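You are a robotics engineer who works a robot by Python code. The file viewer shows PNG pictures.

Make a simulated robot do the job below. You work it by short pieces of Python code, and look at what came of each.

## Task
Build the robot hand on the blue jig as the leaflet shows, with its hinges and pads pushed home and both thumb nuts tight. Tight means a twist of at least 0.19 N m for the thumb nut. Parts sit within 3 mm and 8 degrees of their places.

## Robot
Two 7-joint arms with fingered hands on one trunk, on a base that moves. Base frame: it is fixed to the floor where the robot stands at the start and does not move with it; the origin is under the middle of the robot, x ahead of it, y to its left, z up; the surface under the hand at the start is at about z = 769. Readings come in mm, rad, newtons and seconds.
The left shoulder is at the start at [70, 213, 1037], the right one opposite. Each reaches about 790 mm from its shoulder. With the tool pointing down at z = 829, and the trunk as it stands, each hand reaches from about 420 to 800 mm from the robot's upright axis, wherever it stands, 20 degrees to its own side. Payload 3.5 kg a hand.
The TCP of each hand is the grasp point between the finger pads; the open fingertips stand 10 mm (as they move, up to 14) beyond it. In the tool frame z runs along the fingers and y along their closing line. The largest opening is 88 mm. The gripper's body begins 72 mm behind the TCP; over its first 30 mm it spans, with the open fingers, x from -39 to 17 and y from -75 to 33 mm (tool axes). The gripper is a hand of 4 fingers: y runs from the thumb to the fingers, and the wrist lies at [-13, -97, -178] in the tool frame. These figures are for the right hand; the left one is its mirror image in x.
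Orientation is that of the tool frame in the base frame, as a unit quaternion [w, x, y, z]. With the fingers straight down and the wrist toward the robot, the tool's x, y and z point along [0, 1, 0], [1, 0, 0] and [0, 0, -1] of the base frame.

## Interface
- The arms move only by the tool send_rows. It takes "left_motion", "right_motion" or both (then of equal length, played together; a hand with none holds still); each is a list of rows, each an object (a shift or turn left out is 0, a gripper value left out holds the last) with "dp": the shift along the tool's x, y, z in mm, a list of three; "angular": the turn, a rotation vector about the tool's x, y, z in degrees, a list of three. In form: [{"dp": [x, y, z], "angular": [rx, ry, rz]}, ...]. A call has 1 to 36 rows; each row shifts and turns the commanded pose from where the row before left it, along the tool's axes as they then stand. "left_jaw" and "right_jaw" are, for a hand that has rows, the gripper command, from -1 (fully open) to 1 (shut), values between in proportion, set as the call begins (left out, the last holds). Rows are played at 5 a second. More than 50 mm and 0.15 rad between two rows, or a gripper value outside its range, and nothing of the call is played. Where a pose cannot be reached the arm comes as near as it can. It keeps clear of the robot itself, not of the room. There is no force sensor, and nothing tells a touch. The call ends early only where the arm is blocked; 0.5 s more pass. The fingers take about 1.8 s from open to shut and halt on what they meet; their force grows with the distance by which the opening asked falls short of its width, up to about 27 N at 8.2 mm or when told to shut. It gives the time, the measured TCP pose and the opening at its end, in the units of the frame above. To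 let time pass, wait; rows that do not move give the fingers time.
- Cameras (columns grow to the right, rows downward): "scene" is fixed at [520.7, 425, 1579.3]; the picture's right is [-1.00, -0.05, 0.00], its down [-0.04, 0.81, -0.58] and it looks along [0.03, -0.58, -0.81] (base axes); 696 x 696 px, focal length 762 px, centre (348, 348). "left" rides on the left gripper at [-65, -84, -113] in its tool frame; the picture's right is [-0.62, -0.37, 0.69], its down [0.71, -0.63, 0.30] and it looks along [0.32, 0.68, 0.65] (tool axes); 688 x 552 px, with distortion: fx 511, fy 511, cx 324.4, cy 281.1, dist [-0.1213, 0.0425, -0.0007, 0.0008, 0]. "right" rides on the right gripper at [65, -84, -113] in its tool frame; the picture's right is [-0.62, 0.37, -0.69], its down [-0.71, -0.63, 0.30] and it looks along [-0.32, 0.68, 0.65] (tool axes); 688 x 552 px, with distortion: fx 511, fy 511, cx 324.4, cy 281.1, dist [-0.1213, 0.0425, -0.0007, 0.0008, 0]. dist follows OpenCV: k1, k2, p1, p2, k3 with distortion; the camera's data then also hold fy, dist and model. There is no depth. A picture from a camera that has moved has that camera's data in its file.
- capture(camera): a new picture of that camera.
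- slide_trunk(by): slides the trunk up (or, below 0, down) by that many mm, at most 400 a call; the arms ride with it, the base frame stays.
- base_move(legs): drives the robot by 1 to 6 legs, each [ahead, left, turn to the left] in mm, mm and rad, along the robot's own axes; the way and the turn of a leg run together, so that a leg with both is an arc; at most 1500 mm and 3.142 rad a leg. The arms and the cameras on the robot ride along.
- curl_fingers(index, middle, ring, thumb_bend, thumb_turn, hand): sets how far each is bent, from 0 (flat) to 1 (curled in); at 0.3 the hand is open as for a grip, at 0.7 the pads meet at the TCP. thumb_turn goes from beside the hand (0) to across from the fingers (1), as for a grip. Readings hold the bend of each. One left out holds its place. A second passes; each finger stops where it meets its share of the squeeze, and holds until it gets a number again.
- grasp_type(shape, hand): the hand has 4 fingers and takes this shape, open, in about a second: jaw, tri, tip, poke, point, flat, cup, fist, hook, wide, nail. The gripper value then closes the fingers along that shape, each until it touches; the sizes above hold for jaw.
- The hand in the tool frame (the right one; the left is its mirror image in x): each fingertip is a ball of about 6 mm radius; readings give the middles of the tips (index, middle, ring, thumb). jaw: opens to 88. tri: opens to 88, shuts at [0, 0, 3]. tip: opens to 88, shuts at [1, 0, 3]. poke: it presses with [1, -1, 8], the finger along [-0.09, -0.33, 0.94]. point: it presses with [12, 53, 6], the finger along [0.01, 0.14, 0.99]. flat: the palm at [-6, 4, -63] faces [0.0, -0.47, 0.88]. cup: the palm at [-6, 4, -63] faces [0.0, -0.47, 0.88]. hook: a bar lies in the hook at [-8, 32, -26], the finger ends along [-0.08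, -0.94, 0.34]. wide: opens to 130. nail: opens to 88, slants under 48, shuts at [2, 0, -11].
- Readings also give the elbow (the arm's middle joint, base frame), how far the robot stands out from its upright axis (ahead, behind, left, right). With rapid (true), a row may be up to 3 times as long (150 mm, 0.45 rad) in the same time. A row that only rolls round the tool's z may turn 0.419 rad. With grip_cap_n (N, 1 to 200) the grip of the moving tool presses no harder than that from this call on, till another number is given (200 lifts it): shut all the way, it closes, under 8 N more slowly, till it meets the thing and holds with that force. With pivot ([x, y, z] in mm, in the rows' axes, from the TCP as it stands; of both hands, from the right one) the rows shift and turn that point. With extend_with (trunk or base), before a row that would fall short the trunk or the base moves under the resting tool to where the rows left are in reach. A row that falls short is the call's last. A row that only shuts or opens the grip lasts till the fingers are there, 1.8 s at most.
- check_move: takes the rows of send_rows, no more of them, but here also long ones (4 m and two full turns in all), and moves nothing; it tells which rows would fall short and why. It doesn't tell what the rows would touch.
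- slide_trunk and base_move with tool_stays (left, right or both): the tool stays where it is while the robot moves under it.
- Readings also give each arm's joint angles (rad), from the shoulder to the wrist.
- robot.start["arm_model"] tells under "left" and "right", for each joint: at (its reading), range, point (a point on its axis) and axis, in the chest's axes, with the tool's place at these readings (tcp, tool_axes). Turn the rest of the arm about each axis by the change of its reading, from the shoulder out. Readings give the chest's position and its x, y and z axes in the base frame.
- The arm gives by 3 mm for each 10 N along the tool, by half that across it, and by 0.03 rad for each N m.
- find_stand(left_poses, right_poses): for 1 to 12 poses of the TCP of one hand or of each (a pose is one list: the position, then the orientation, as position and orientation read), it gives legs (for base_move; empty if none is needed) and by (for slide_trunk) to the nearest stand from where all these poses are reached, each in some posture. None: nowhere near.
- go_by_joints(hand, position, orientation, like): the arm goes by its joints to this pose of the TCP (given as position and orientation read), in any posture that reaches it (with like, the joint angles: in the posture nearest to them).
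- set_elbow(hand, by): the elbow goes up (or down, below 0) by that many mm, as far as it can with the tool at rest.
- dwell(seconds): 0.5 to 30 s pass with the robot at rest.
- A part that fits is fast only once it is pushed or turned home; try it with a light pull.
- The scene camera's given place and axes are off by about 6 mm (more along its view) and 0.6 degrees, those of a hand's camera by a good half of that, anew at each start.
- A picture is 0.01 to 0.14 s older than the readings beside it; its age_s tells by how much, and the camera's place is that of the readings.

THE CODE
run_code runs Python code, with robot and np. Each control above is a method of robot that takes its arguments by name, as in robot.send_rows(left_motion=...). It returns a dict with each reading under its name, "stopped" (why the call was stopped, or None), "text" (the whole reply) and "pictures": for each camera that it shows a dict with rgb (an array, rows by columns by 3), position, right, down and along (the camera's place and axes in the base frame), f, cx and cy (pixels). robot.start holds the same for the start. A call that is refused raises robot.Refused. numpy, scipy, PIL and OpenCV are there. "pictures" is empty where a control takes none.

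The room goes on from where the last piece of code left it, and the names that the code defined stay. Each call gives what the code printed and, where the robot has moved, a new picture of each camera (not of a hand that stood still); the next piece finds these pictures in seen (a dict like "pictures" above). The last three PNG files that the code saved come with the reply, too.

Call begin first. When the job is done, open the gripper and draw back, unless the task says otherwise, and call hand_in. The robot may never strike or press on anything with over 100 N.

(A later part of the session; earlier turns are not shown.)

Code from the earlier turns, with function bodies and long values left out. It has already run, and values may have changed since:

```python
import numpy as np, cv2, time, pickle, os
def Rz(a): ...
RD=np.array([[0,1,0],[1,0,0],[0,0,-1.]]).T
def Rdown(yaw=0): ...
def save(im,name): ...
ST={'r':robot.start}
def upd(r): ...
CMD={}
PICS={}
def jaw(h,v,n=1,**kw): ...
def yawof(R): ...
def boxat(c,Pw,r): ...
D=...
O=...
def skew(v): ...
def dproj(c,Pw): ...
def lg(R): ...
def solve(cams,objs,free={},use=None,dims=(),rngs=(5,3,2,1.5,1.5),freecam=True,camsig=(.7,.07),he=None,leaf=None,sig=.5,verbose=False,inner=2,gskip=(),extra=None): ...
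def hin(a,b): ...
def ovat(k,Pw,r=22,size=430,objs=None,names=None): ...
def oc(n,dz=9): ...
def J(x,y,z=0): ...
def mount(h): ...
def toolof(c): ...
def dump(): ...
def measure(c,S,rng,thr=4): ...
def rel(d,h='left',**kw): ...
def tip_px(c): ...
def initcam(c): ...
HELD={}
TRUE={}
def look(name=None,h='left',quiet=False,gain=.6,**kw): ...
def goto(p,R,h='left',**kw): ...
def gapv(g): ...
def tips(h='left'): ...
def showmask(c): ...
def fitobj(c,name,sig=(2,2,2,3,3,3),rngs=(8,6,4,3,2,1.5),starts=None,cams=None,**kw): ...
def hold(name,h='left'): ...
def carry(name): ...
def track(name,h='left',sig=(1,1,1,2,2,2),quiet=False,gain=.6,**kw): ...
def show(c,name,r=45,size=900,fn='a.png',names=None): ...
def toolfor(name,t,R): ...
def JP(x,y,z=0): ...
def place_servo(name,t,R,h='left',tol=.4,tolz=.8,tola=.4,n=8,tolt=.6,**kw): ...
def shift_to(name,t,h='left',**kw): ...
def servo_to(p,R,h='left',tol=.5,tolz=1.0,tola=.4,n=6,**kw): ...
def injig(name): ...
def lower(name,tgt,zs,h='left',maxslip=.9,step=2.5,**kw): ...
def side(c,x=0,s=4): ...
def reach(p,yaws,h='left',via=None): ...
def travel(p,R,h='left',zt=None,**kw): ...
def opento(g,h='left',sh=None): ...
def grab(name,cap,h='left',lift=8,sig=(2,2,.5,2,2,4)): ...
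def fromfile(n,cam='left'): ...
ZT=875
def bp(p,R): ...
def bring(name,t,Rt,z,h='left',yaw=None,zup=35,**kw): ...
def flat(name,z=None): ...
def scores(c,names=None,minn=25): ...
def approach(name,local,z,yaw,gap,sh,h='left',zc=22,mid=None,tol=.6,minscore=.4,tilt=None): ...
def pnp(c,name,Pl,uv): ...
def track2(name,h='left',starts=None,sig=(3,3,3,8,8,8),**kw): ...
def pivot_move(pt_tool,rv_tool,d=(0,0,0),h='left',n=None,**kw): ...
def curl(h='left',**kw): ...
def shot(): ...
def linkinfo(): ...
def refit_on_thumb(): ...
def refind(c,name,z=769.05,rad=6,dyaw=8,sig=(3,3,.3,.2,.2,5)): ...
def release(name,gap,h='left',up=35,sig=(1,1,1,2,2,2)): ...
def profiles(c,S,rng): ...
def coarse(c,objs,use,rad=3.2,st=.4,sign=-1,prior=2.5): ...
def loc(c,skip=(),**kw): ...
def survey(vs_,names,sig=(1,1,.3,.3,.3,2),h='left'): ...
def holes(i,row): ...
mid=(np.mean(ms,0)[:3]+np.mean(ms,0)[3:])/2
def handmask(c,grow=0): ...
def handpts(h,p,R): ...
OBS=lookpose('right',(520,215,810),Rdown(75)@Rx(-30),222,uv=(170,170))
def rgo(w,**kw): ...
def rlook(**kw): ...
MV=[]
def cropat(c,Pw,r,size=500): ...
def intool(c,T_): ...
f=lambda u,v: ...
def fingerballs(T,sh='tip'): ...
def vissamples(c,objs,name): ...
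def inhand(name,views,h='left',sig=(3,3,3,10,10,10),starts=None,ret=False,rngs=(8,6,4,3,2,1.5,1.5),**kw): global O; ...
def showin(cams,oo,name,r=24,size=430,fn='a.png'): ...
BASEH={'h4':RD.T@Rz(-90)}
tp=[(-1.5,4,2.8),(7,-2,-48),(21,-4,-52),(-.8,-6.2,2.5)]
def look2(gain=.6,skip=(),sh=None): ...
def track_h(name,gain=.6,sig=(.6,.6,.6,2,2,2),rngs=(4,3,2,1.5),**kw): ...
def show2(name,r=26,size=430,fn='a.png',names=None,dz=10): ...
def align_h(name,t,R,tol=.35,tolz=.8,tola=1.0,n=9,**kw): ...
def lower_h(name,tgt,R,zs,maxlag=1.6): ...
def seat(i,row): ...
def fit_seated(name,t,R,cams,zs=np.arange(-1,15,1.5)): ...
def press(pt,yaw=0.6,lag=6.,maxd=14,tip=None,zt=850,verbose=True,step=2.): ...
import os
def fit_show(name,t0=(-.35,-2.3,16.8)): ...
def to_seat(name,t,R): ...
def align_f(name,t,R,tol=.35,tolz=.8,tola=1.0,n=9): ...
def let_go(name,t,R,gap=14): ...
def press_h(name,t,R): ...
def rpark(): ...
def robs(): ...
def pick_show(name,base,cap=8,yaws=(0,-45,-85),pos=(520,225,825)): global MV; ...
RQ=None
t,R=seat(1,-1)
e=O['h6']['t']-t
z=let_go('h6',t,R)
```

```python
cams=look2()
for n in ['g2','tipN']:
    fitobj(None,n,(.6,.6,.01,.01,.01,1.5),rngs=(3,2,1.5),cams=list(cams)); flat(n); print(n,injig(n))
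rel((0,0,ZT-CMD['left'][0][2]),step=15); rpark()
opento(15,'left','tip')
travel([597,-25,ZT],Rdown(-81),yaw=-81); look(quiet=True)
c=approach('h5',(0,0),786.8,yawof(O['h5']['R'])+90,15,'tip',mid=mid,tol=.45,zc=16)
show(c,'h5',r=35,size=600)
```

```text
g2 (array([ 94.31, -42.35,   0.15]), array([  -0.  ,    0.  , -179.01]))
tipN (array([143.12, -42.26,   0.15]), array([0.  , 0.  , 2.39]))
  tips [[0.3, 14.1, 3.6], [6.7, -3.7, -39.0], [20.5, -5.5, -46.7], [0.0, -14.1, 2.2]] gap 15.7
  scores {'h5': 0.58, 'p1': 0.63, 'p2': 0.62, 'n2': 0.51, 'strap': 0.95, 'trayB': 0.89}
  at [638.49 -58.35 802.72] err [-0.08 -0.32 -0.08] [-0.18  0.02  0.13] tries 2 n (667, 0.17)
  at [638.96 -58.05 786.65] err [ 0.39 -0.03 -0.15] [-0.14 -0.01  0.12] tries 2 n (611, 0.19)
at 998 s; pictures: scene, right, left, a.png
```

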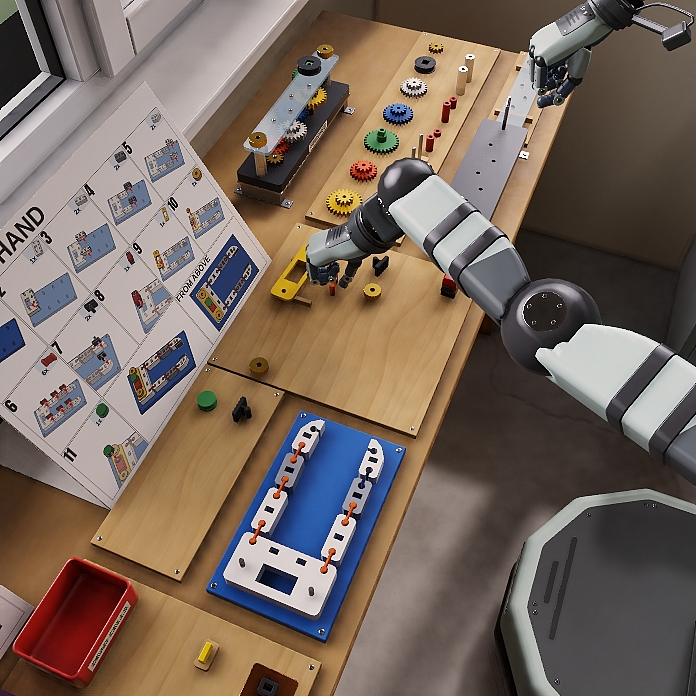

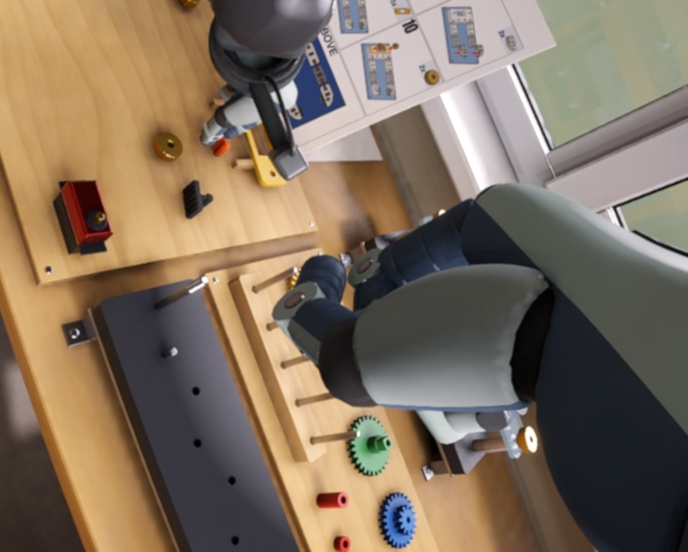

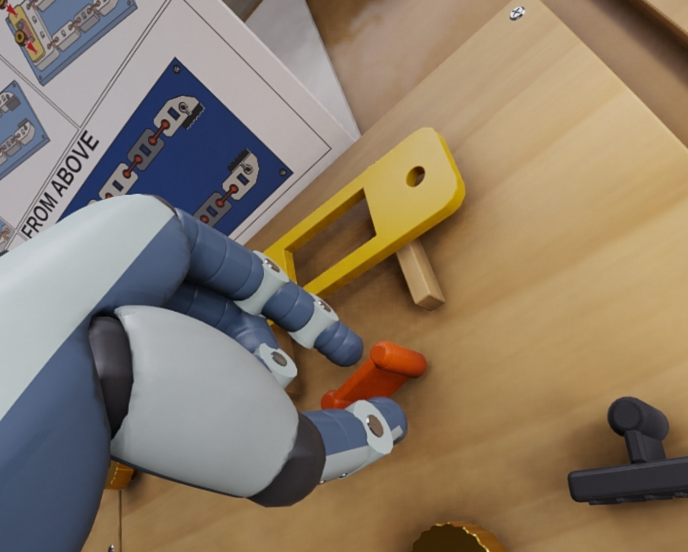

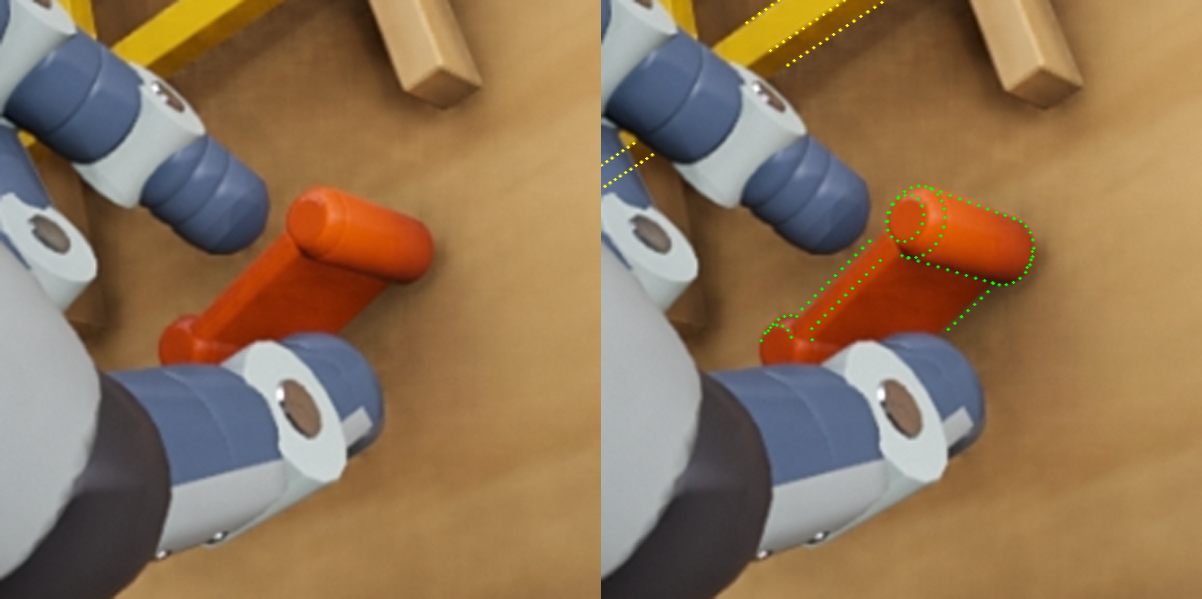

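```python
PICS['nearpad']=c
pick_show('h5',-90); fit_show('h5'); os.replace('a.png','b.png')
t,R=seat(2,-1); print(t,yawof(R),np.linalg.norm(np.subtract(*holes(2,-1))))
if ST['r']['left_finger_gap']<4 and abs(HELD['h5'][1][2]-17)<1.5:
    to_seat('h5',t,R)
```

```text
gap 0.0 [[-1.2, 3.1, 3.3], [6.7, -3.4, -43.2], [20.7, -6.1, -49.8], [0.1, -8.3, 3.3]]
gap 0.0
  in hand [-1.01 -3.07 16.92] rot [6.27 1.01 5.8 ] (174, 420) sd [0.07 0.12 0.07 0.44 0.3  0.55]
[482.05 205.02 772.08] -91.28550021650219 21.860398148468928
tool yaw 4.591346049508381
(70, 175) [-1.42 -3.11 16.99] [6.6  0.78 5.53]
   h5 err [-0.06 -0.1   0.46] [0.13 0.08 0.38] tries 3 in hand [-1.34 -3.1  17.1 ] (72, 186)
at 1026 s; pictures: scene, right, left, b.png, a.png
```

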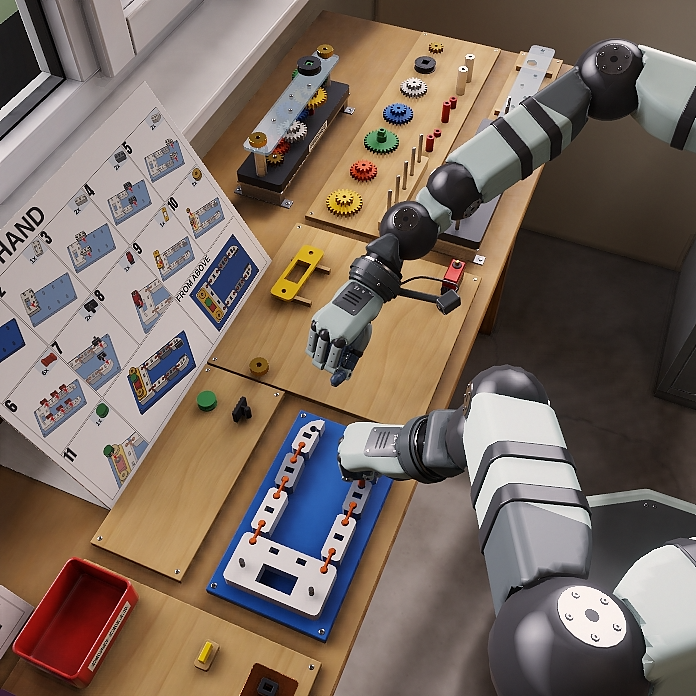

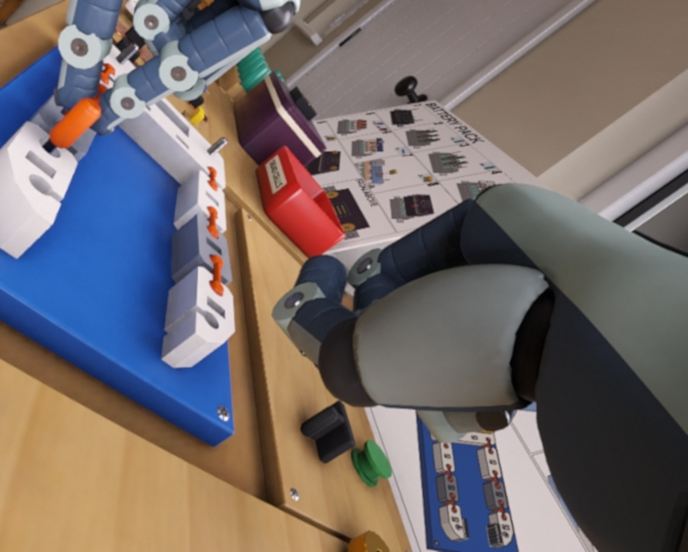

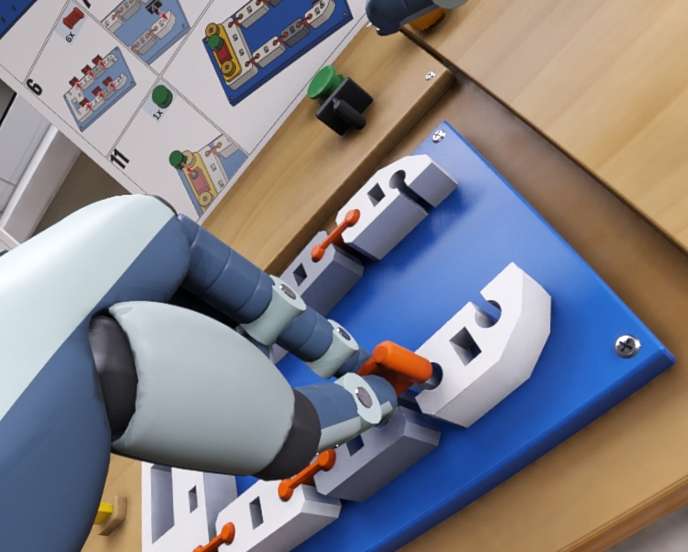

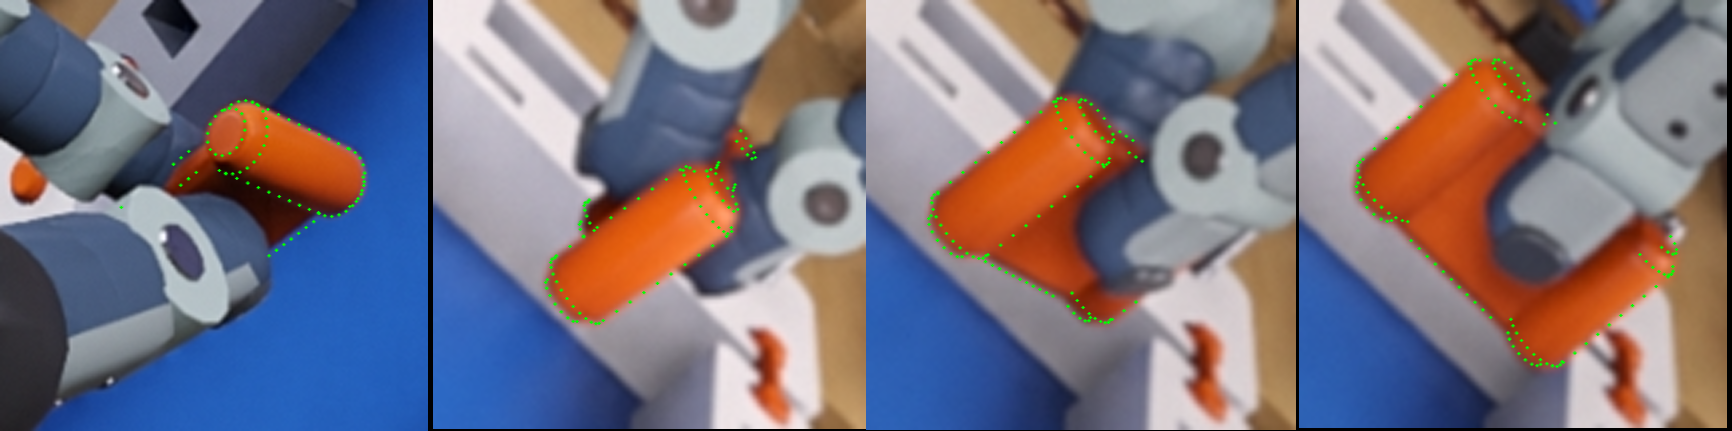

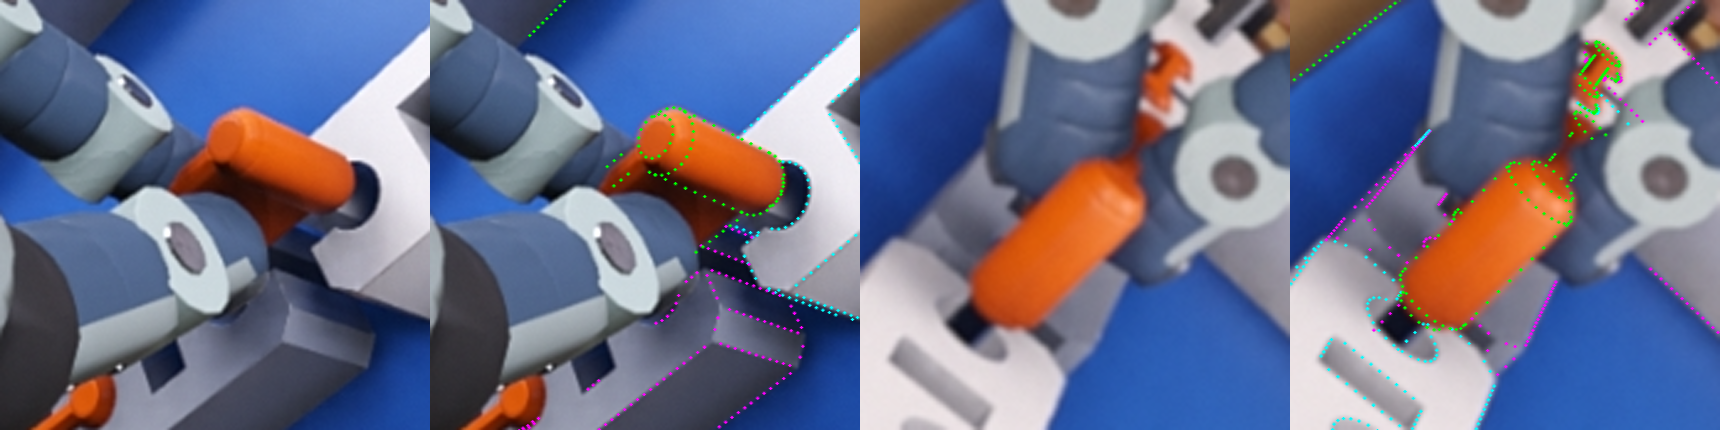

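```python
ok=lower_h('h5',t,R,[17,15,13]); show2('h5',r=22); os.replace('a.png','b.png')
if ok and O['h5']['t'][2]-t[2]<14.5:
    z=let_go('h5',t,R)
    if z<1: press_h('h5',t,R); dump()
```

```text
z 17 part-seat [ 0.67  0.59 17.21] ang [-0.31  0.05  0.77] slip [-0.03 -0.07 -0.11] arm [0.7  0.66 0.32] (70, 191)
   z 15 part-seat [ 0.71  0.36 15.1 ] ang [ 0.45 -0.71  1.67] slip [ 0.08  0.05 -0.11] arm [0.61 0.31 0.21] (51, 167)
   z 13 part-seat [ 0.54  0.94 12.62] ang [ 0.19 -0.84  2.37] slip [ 0.03  0.35 -0.07] arm [ 0.51  0.58 -0.31] (45, 138)
   h5 above seat [-0.12  0.14 -0.63] [ 0.18 -0.79  0.31] (57, 149)
   h5 above seat [-0.07  0.04 -0.61] [ 0.19 -0.66  0.09] (64, 186)
  at [481.22 207.39 805.15] err [-0.01  0.08  0.37] [ 0.   -0.06  0.09] tries 6 n (1517, 0.34)
   depth 0 arm gives [ 0.82 -0.26  0.04] tip-pt [-0.97 -0.38  7.04]
   depth 2.0 arm gives [ 0.79 -0.07  0.46] tip-pt [-1.   -0.19  5.46]
   depth 4.0 arm gives [ 0.78 -0.43  2.18] tip-pt [-0.23  0.66  5.58]
   depth 6.0 arm gives [ 0.96 -0.67  3.74] tip-pt [-0.04  0.42  5.14]
   depth 8.0 arm gives [ 1.4  -1.03  5.  ] tip-pt [-0.18 -0.56  3.4 ]
   depth 10.0 arm gives [ 1.77 -0.77  7.  ] tip-pt [ 0.2  -0.29  3.39]
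   h5 above seat [-0.03  0.05 -0.69] [-0.02 -0.55  0.38] (76, 197)
at 1045 s; pictures: scene, left, b.png, a.png
```

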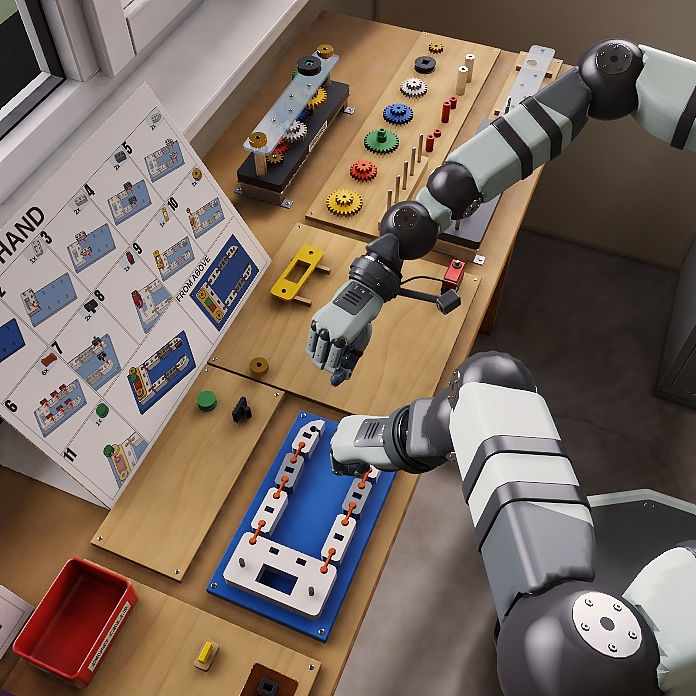

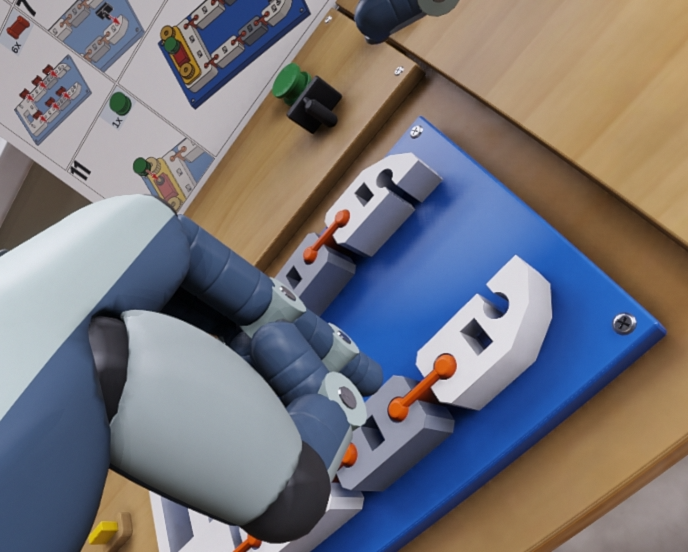

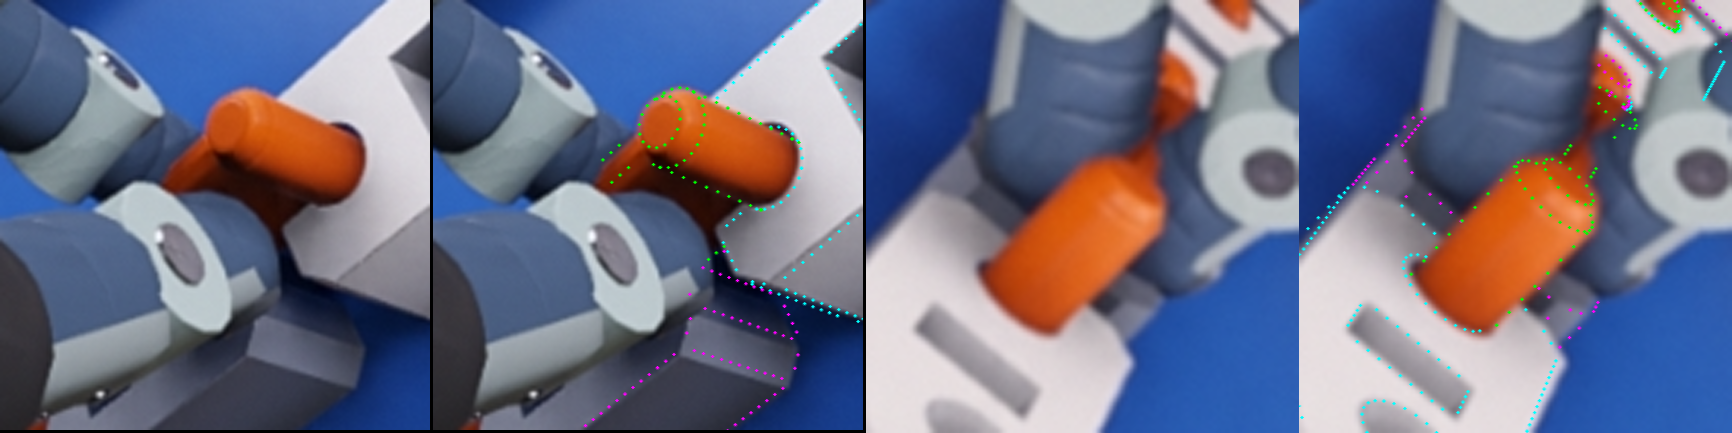

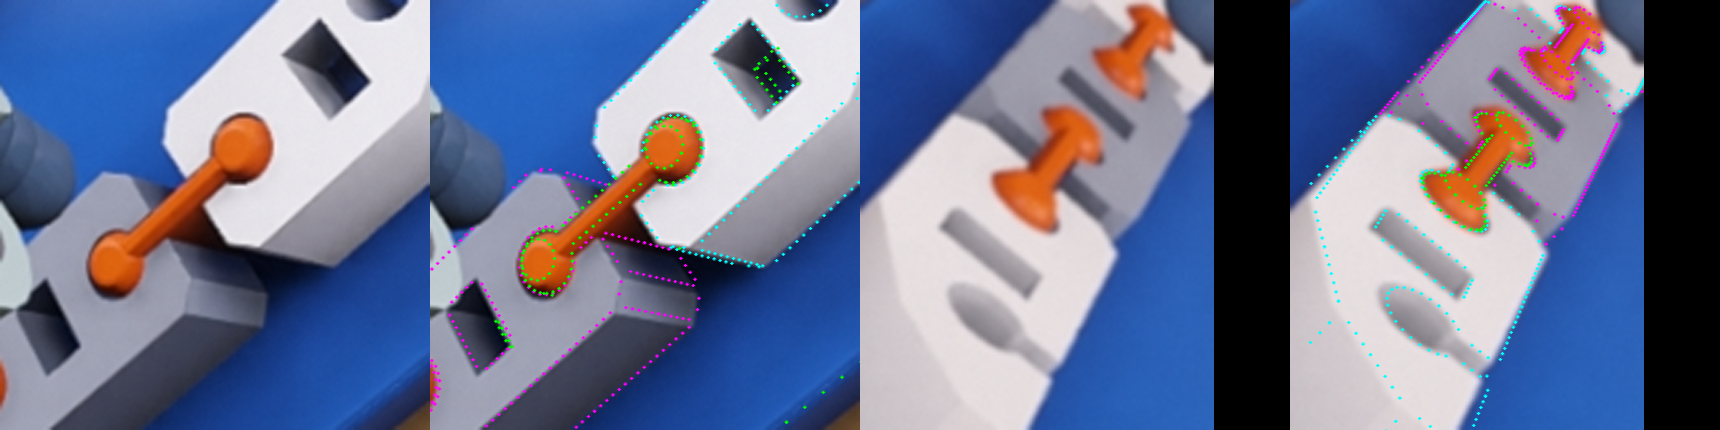

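```python
cams=look2()
for n in ['g2','tipN']:
    fitobj(None,n,(.6,.6,.01,.01,.01,1.5),rngs=(3,2,1.5),cams=list(cams)); flat(n); print(n,injig(n))
rel((0,0,ZT-CMD['left'][0][2]),step=15)
OBS1=(OBS[0].copy(),OBS[1].copy()); OBS=(OBS1[0]+[-5,-55,5],OBS1[1]); rgo([OBS],step=12); TRUE.pop('right',None)
cams=look2()
for n in ['tipF','tipN']:
    fitobj(None,n,(.6,.6,.01,.01,.01,1.5),rngs=(3,2,1.5),cams=list(cams)); flat(n); print(n,injig(n))
save(cams[1]['rgb'],'b.png')
c=approach('p1',(4.9,0),786.8,yawof(O['p1']['R']),29,'tip',mid=[.2,-.4,3],tol=.45,zc=16)
show(c,'p1',r=35,size=600)
```

```text
g2 (array([ 93.77, -42.33,   0.15]), array([  0.  ,  -0.  , 179.61]))
tipN (array([143.09, -42.51,   0.15]), array([0.  , 0.  , 0.14]))
tipF (array([143.21,  41.9 ,   0.15]), array([ 0.  ,  0.  , -1.35]))
tipN (array([143.12, -42.53,   0.15]), array([0.  , 0.  , 0.17]))
  tips [[0.1, 19.4, 3.1], [7.8, -2.9, -39.6], [20.9, -6.0, -46.2], [0.1, -20.3, 2.0]] gap 29.8
  scores {'jig': 0.48, 'p1': 0.7, 'n1': 0.62, 'spool': 0.75, 'trayA': 0.72, 'trayB': 0.92}
  at [656.01 174.44 802.78] err [-0.05  0.16 -0.02] [0.05 0.16 0.16] tries 3 n (630, 0.31)
  at [655.91 174.14 786.02] err [-0.15 -0.14 -0.78] [0.08 0.2  0.14] tries 3 n (537, 0.37)
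at 1059 s; pictures: scene, right, left, b.png, a.png
```

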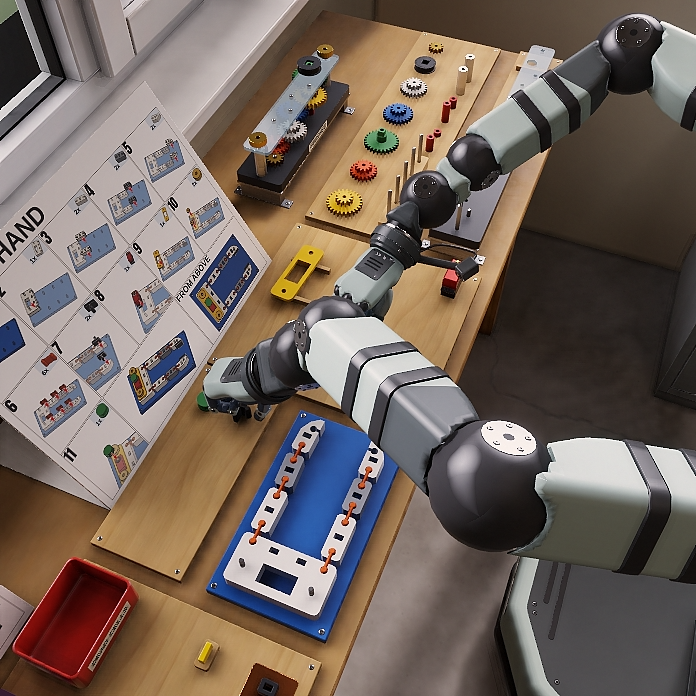

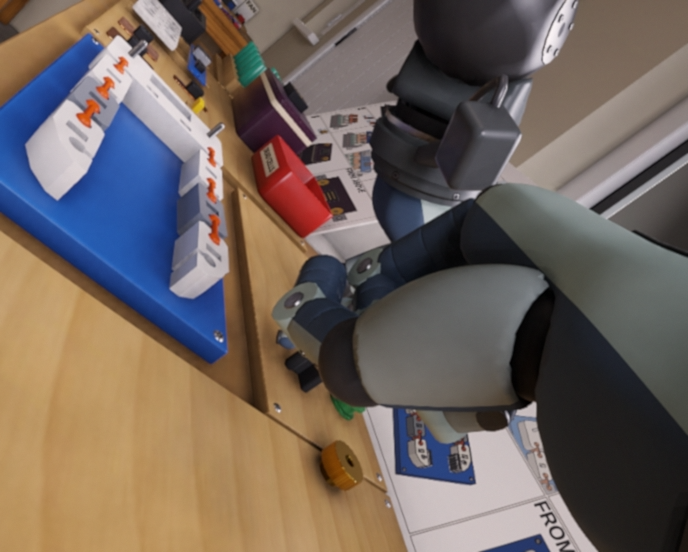

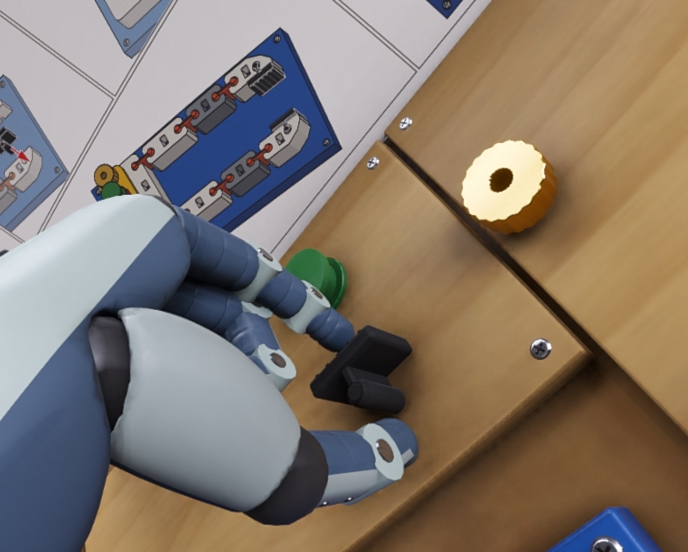

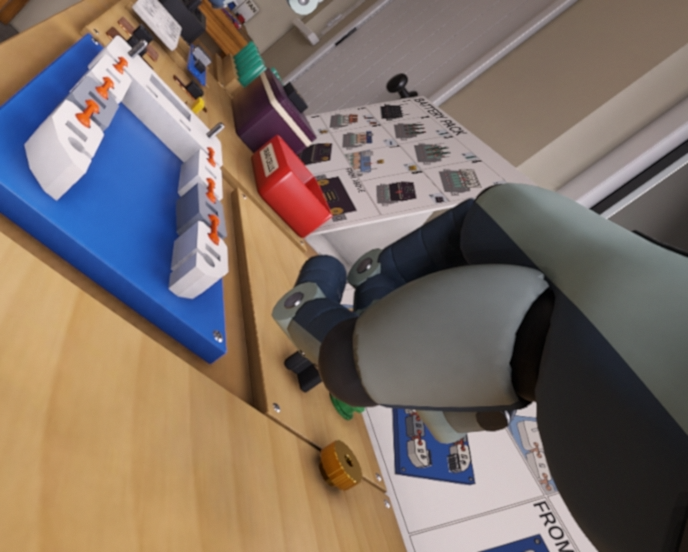

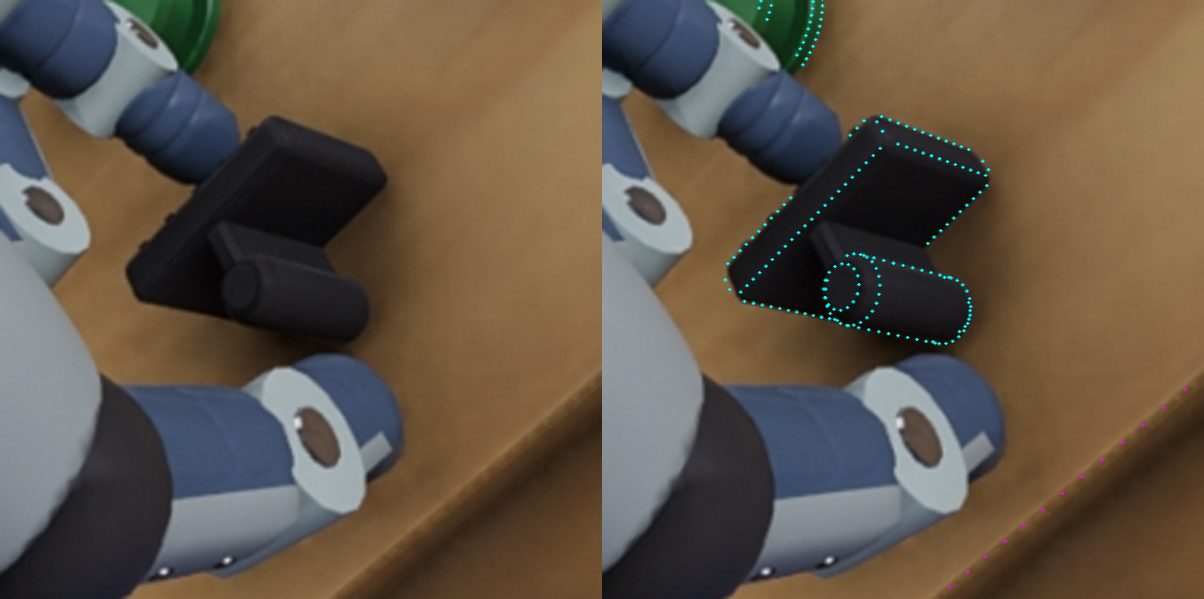

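```python
jaw('left',1,grip_cap_n=8); print('gap',ST['r']['left_finger_gap'],tips().tolist())
hold('p1'); BASEH['p1']=RD.T@Rz(0)
c0=track('p1',sig=(2,2,.5,4,4,5),starts=[np.zeros(6),[1.5,0,0,0,0,0],[-1.5,0,0,0,0,0]],gain=0)
rel((0,0,6),step=3); c=track('p1',sig=(1,1,1,3,3,3),gain=0); print(lg(HELD['p1'][2]@BASEH['p1'].T),tips().tolist())
show(c,'p1',r=30,size=600)
```

```text
gap 13.8 [[-1.2, 10.4, 4.4], [8.1, -3.1, -44.2], [21.3, -5.8, -50.7], [0.1, -15.1, 2.8]]
   p1 [648.56 173.43 768.9 ] yaw 1.51 tilt [0.05 1.08] | in hand [-0.69 -7.05 17.17] slip [-1.95 -1.03 -0.02] [0.06 1.08 1.33] | fit (78, 0.29) (48, 120) cam (419, 0.27) t-c [ 3.06  2.44 -1.19]
   p1 [647.8  174.11 775.91] yaw 3.82 tilt [0.04 1.06] | in hand [-0.86 -7.09 17.21] slip [-0.03 -0.18 -0.05] [0.01 0.02 2.3 ] | fit (83, 0.21) (57, 118) cam (459, 0.27) t-c [ 2.32  3.29 -0.13]
[ 0.91 -0.03 -3.49] [[0.1, 12.2, 3.6], [8.1, -2.0, -45.9], [21.0, -5.0, -52.8], [0.1, -15.1, 2.8]]
at 1061 s; pictures: scene, left, a.png
```

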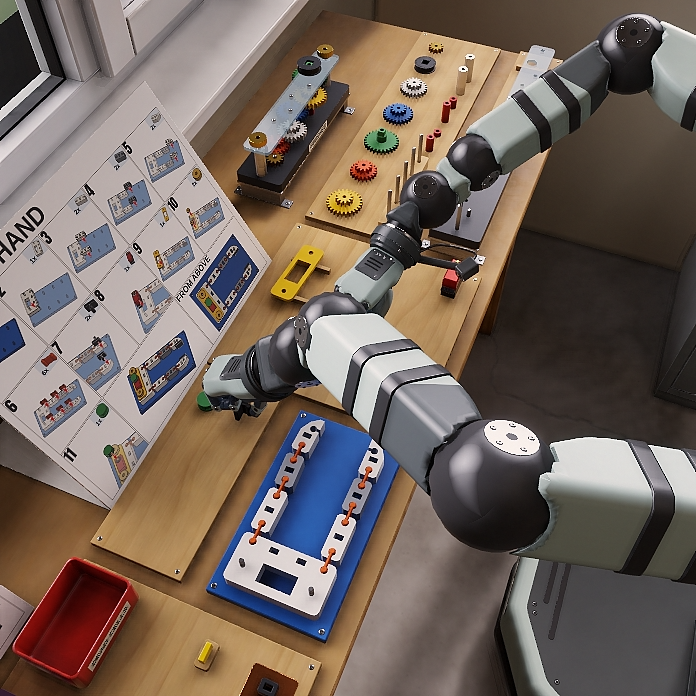

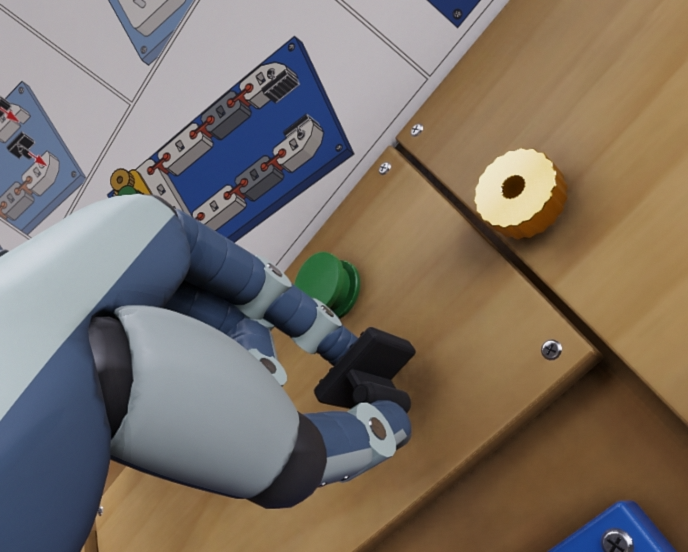

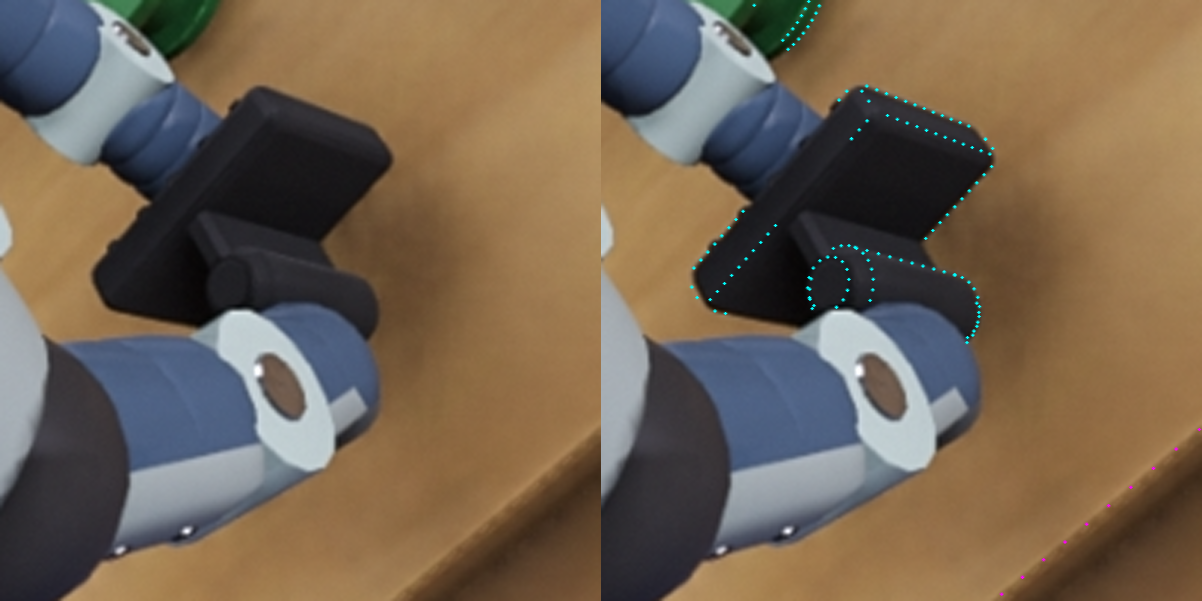

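```python
for i in range(3):
    upd(robot.dwell(seconds=2)); c=track('p1',sig=(1,1,1,3,3,3),gain=0); print(lg(HELD['p1'][2]@BASEH['p1'].T),tips()[[0,3]].tolist())
show(c,'p1',r=30,size=600)
```

```text
p1 [647.96 173.94 775.97] yaw 3.95 tilt [0.1  1.08] | in hand [-0.86 -7.07 17.25] slip [ 0.02  0.01 -0.04] [0.05 0.03 0.13] | fit (80, 0.18) (55, 118) cam (458, 0.27) t-c [ 2.47  3.11 -0.03]
[ 0.93  0.02 -3.62] [[0.1, 12.2, 3.6], [0.1, -15.1, 2.8]]
   p1 [647.96 173.94 775.96] yaw 4.07 tilt [0.13 1.18] | in hand [-0.85 -7.07 17.25] slip [-0.  0.  0.] [0.03 0.1  0.12] | fit (81, 0.19) (55, 118) cam (458, 0.27) t-c [ 2.46  3.1  -0.03]
[ 1.03  0.06 -3.74] [[0.1, 12.2, 3.6], [0.1, -15.1, 2.8]]
   p1 [647.95 173.95 775.97] yaw 4.16 tilt [0.3  1.17] | in hand [-0.85 -7.08 17.24] slip [-0.01  0.01  0.01] [ 0.17 -0.01  0.09] | fit (82, 0.23) (55, 119) cam (458, 0.27) t-c [ 2.47  3.11 -0.03]
[ 1.02  0.23 -3.82] [[0.1, 12.2, 3.6], [0.1, -15.1, 2.8]]
at 1067 s; pictures: scene, a.png
```

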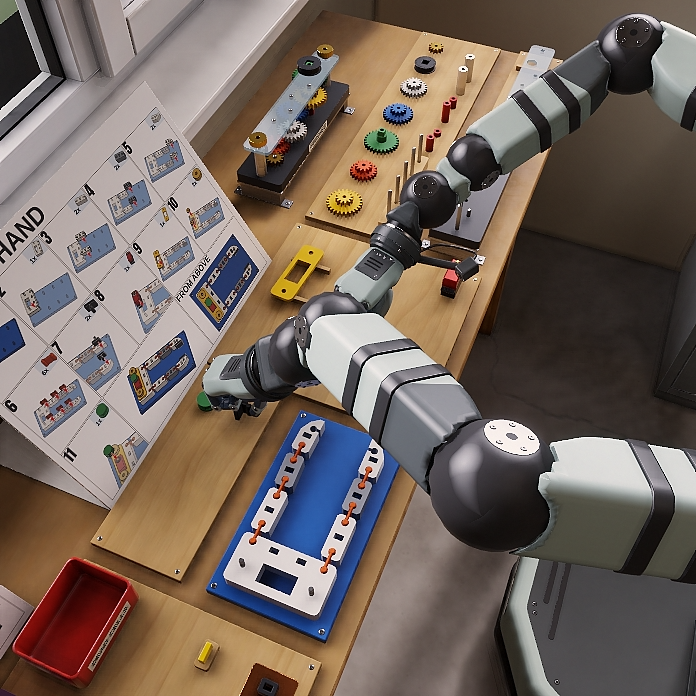

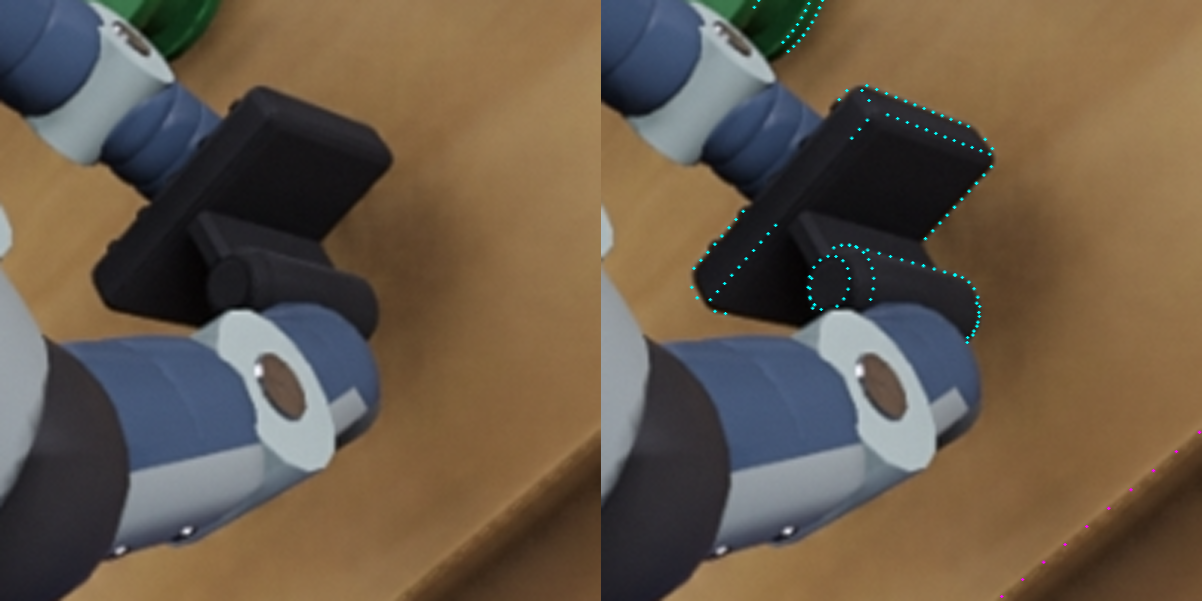

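```python
def padseat(n):
    o=O[n]; s=1 if n=='tipN' else -1
    t=o['t']+o['R']@np.array([D['tk'],s*(D['W']/2-D['tky']),0]); t[2]=O['jig']['t'][2]+.1
    return t,Rz(yawof(o['R'])+90*s)
print(padseat('tipN')[0],yawof(padseat('tipN')[1]),padseat('tipF')[0],yawof(padseat('tipF')[1]))
def show_only(name,yaws=(0,-45,-85),pos=(520,215,825)):
    global MV
    MV=[]
    if np.linalg.norm(CMD['right'][0]-OBS[0])>5:
        rel((0,0,ZT-CMD['left'][0][2]),step=12); travel([520,290,ZT],Rdown(yaws[0]),yaw=yaws[0]); robs()
    for y in yaws:
        travel(list(pos),Rdown(y),yaw=y,zt=ZT if not MV else pos[2]+1); cl=look(quiet=True); carry(name); cr=rlook(); MV.append((cl,cr,TRUE['left']))
    print('gap',ST['r']['left_finger_gap'])
show_only('p1')
tp_h=tp; tp=[(-.5,11.5,3.6),(7,-2,-48),(21,-4,-52),(.1,-15,2.8)]
views=[(MV[0][0],MV[0][2],tp)]+[(m[1],m[2],tp) for m in MV]
cams,oo=inhand('p1',views,sig=(2,2,2,5,5,5)); showin(cams,oo,'p1',r=28)
```

```text
[485.42 169.12 772.08] 0.7644105842845761 [563.56 169.92 772.08] 179.24783120826936
gap 14.9
  in hand [-1.38 -7.41 16.74] rot [ 0.22 -0.6  -4.45] (153, 520) sd [0.1  0.1  0.08 0.39 0.41 0.45]
at 1074 s; pictures: scene, left, a.png
```

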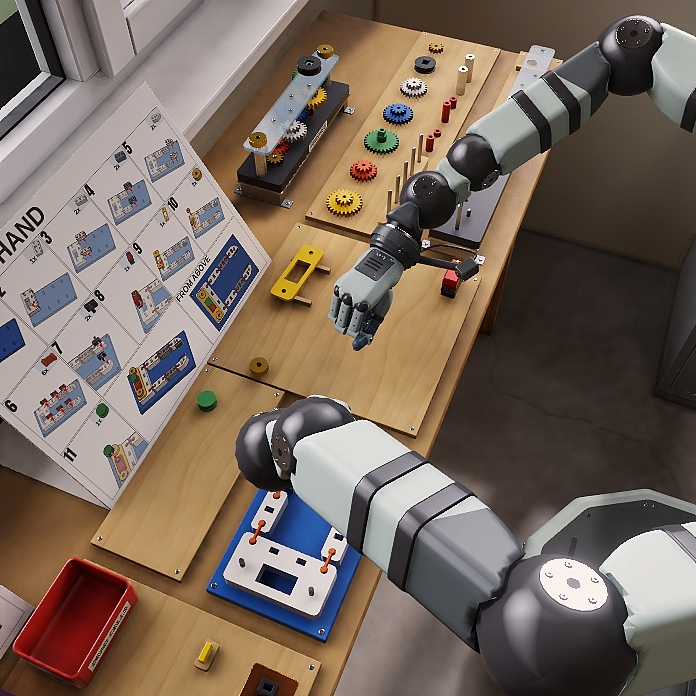

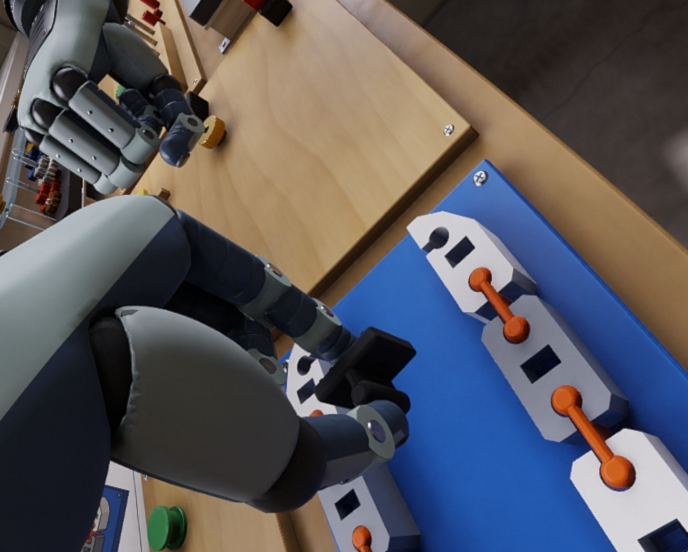

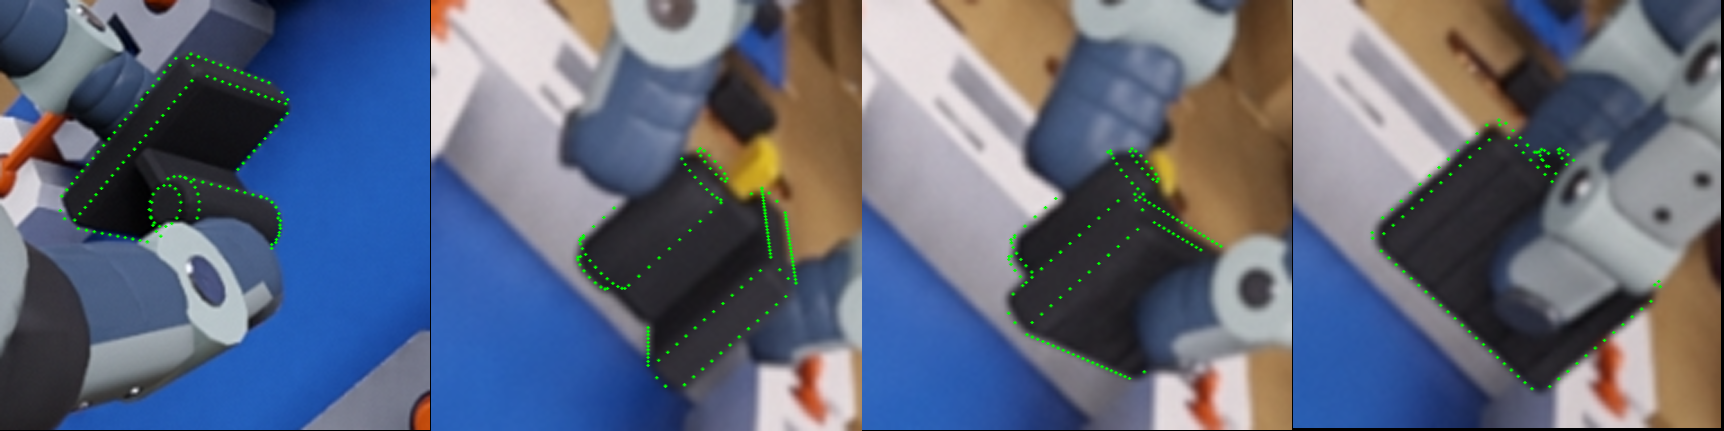

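```python
t,R=padseat('tipN'); to_seat('p1',t,R)
```

```text
tool yaw -3.6821291615042346
(105, 290) [-1.51 -7.42 16.66] [ 0.84 -0.34 -4.19]
   p1 err [-0.24 -0.25 -0.46] [ 0.27  0.87 -0.13] tries 8 in hand [-1.55 -7.43 16.73] (96, 290)
at 1082 s; pictures: scene, left, a.png
```

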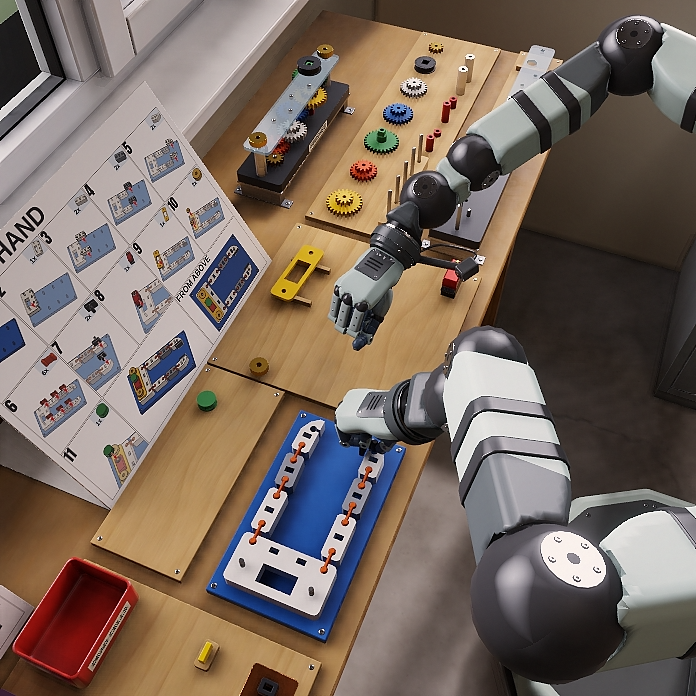

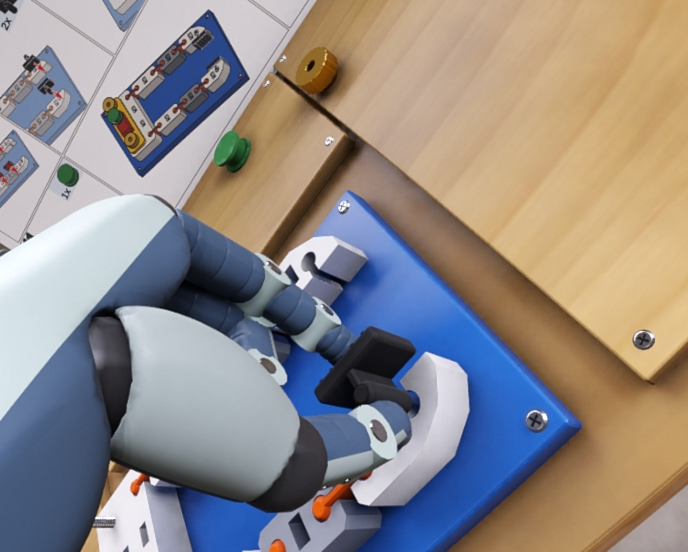

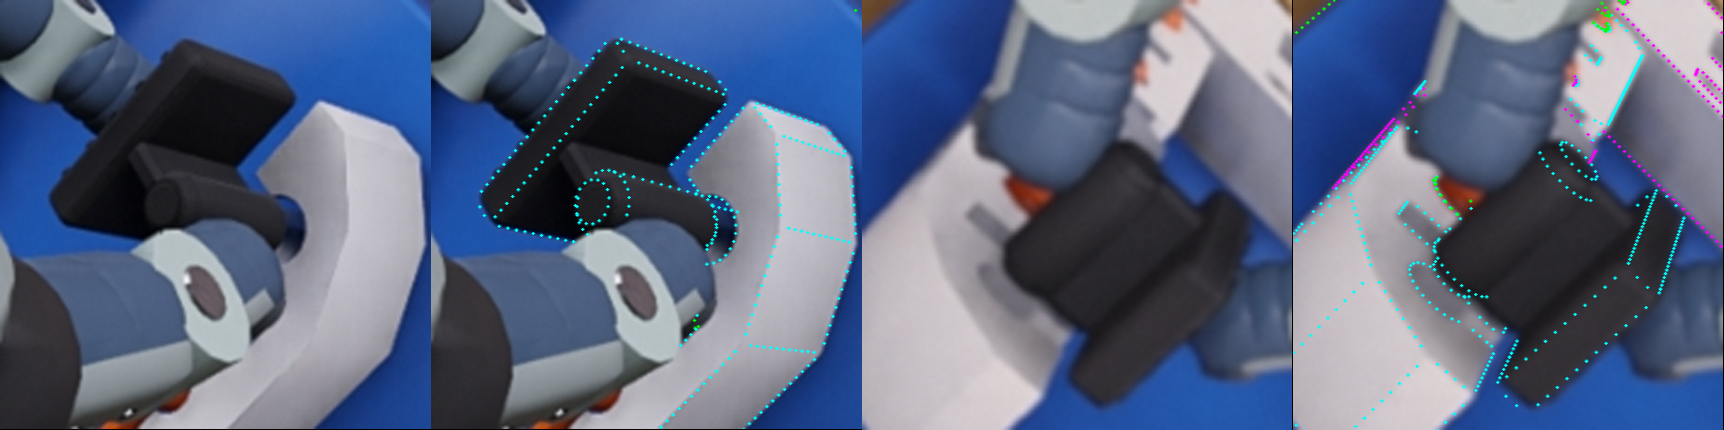

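```python
ok=lower_h('p1',t,R,[17,15,13,11]); show2('p1',r=26)
```

```text
z 17 part-seat [-0.2   0.55 16.39] ang [ 0.15  1.03 -0.07] slip [ 0.06  0.01 -0.14] arm [-0.27  0.53 -0.47] (87, 285)
   z 15 part-seat [-0.21  0.48 14.28] ang [-0.02  1.33  0.02] slip [ 0.05 -0.01 -0.19] arm [-0.27  0.48 -0.52] (86, 248)
   z 13 part-seat [ 0.44 -0.26 12.2 ] ang [ 0.21  1.2  -0.  ] slip [ 0.07  0.04 -0.17] arm [ 0.36 -0.32 -0.63] (78, 240)
   z 11 part-seat [-0.34 -0.28 10.51] ang [ 0.38  1.19 -0.21] slip [ 0.16  0.14 -0.17] arm [-0.5  -0.43 -0.32] (67, 229)
at 1084 s; pictures: scene, left, a.png
```

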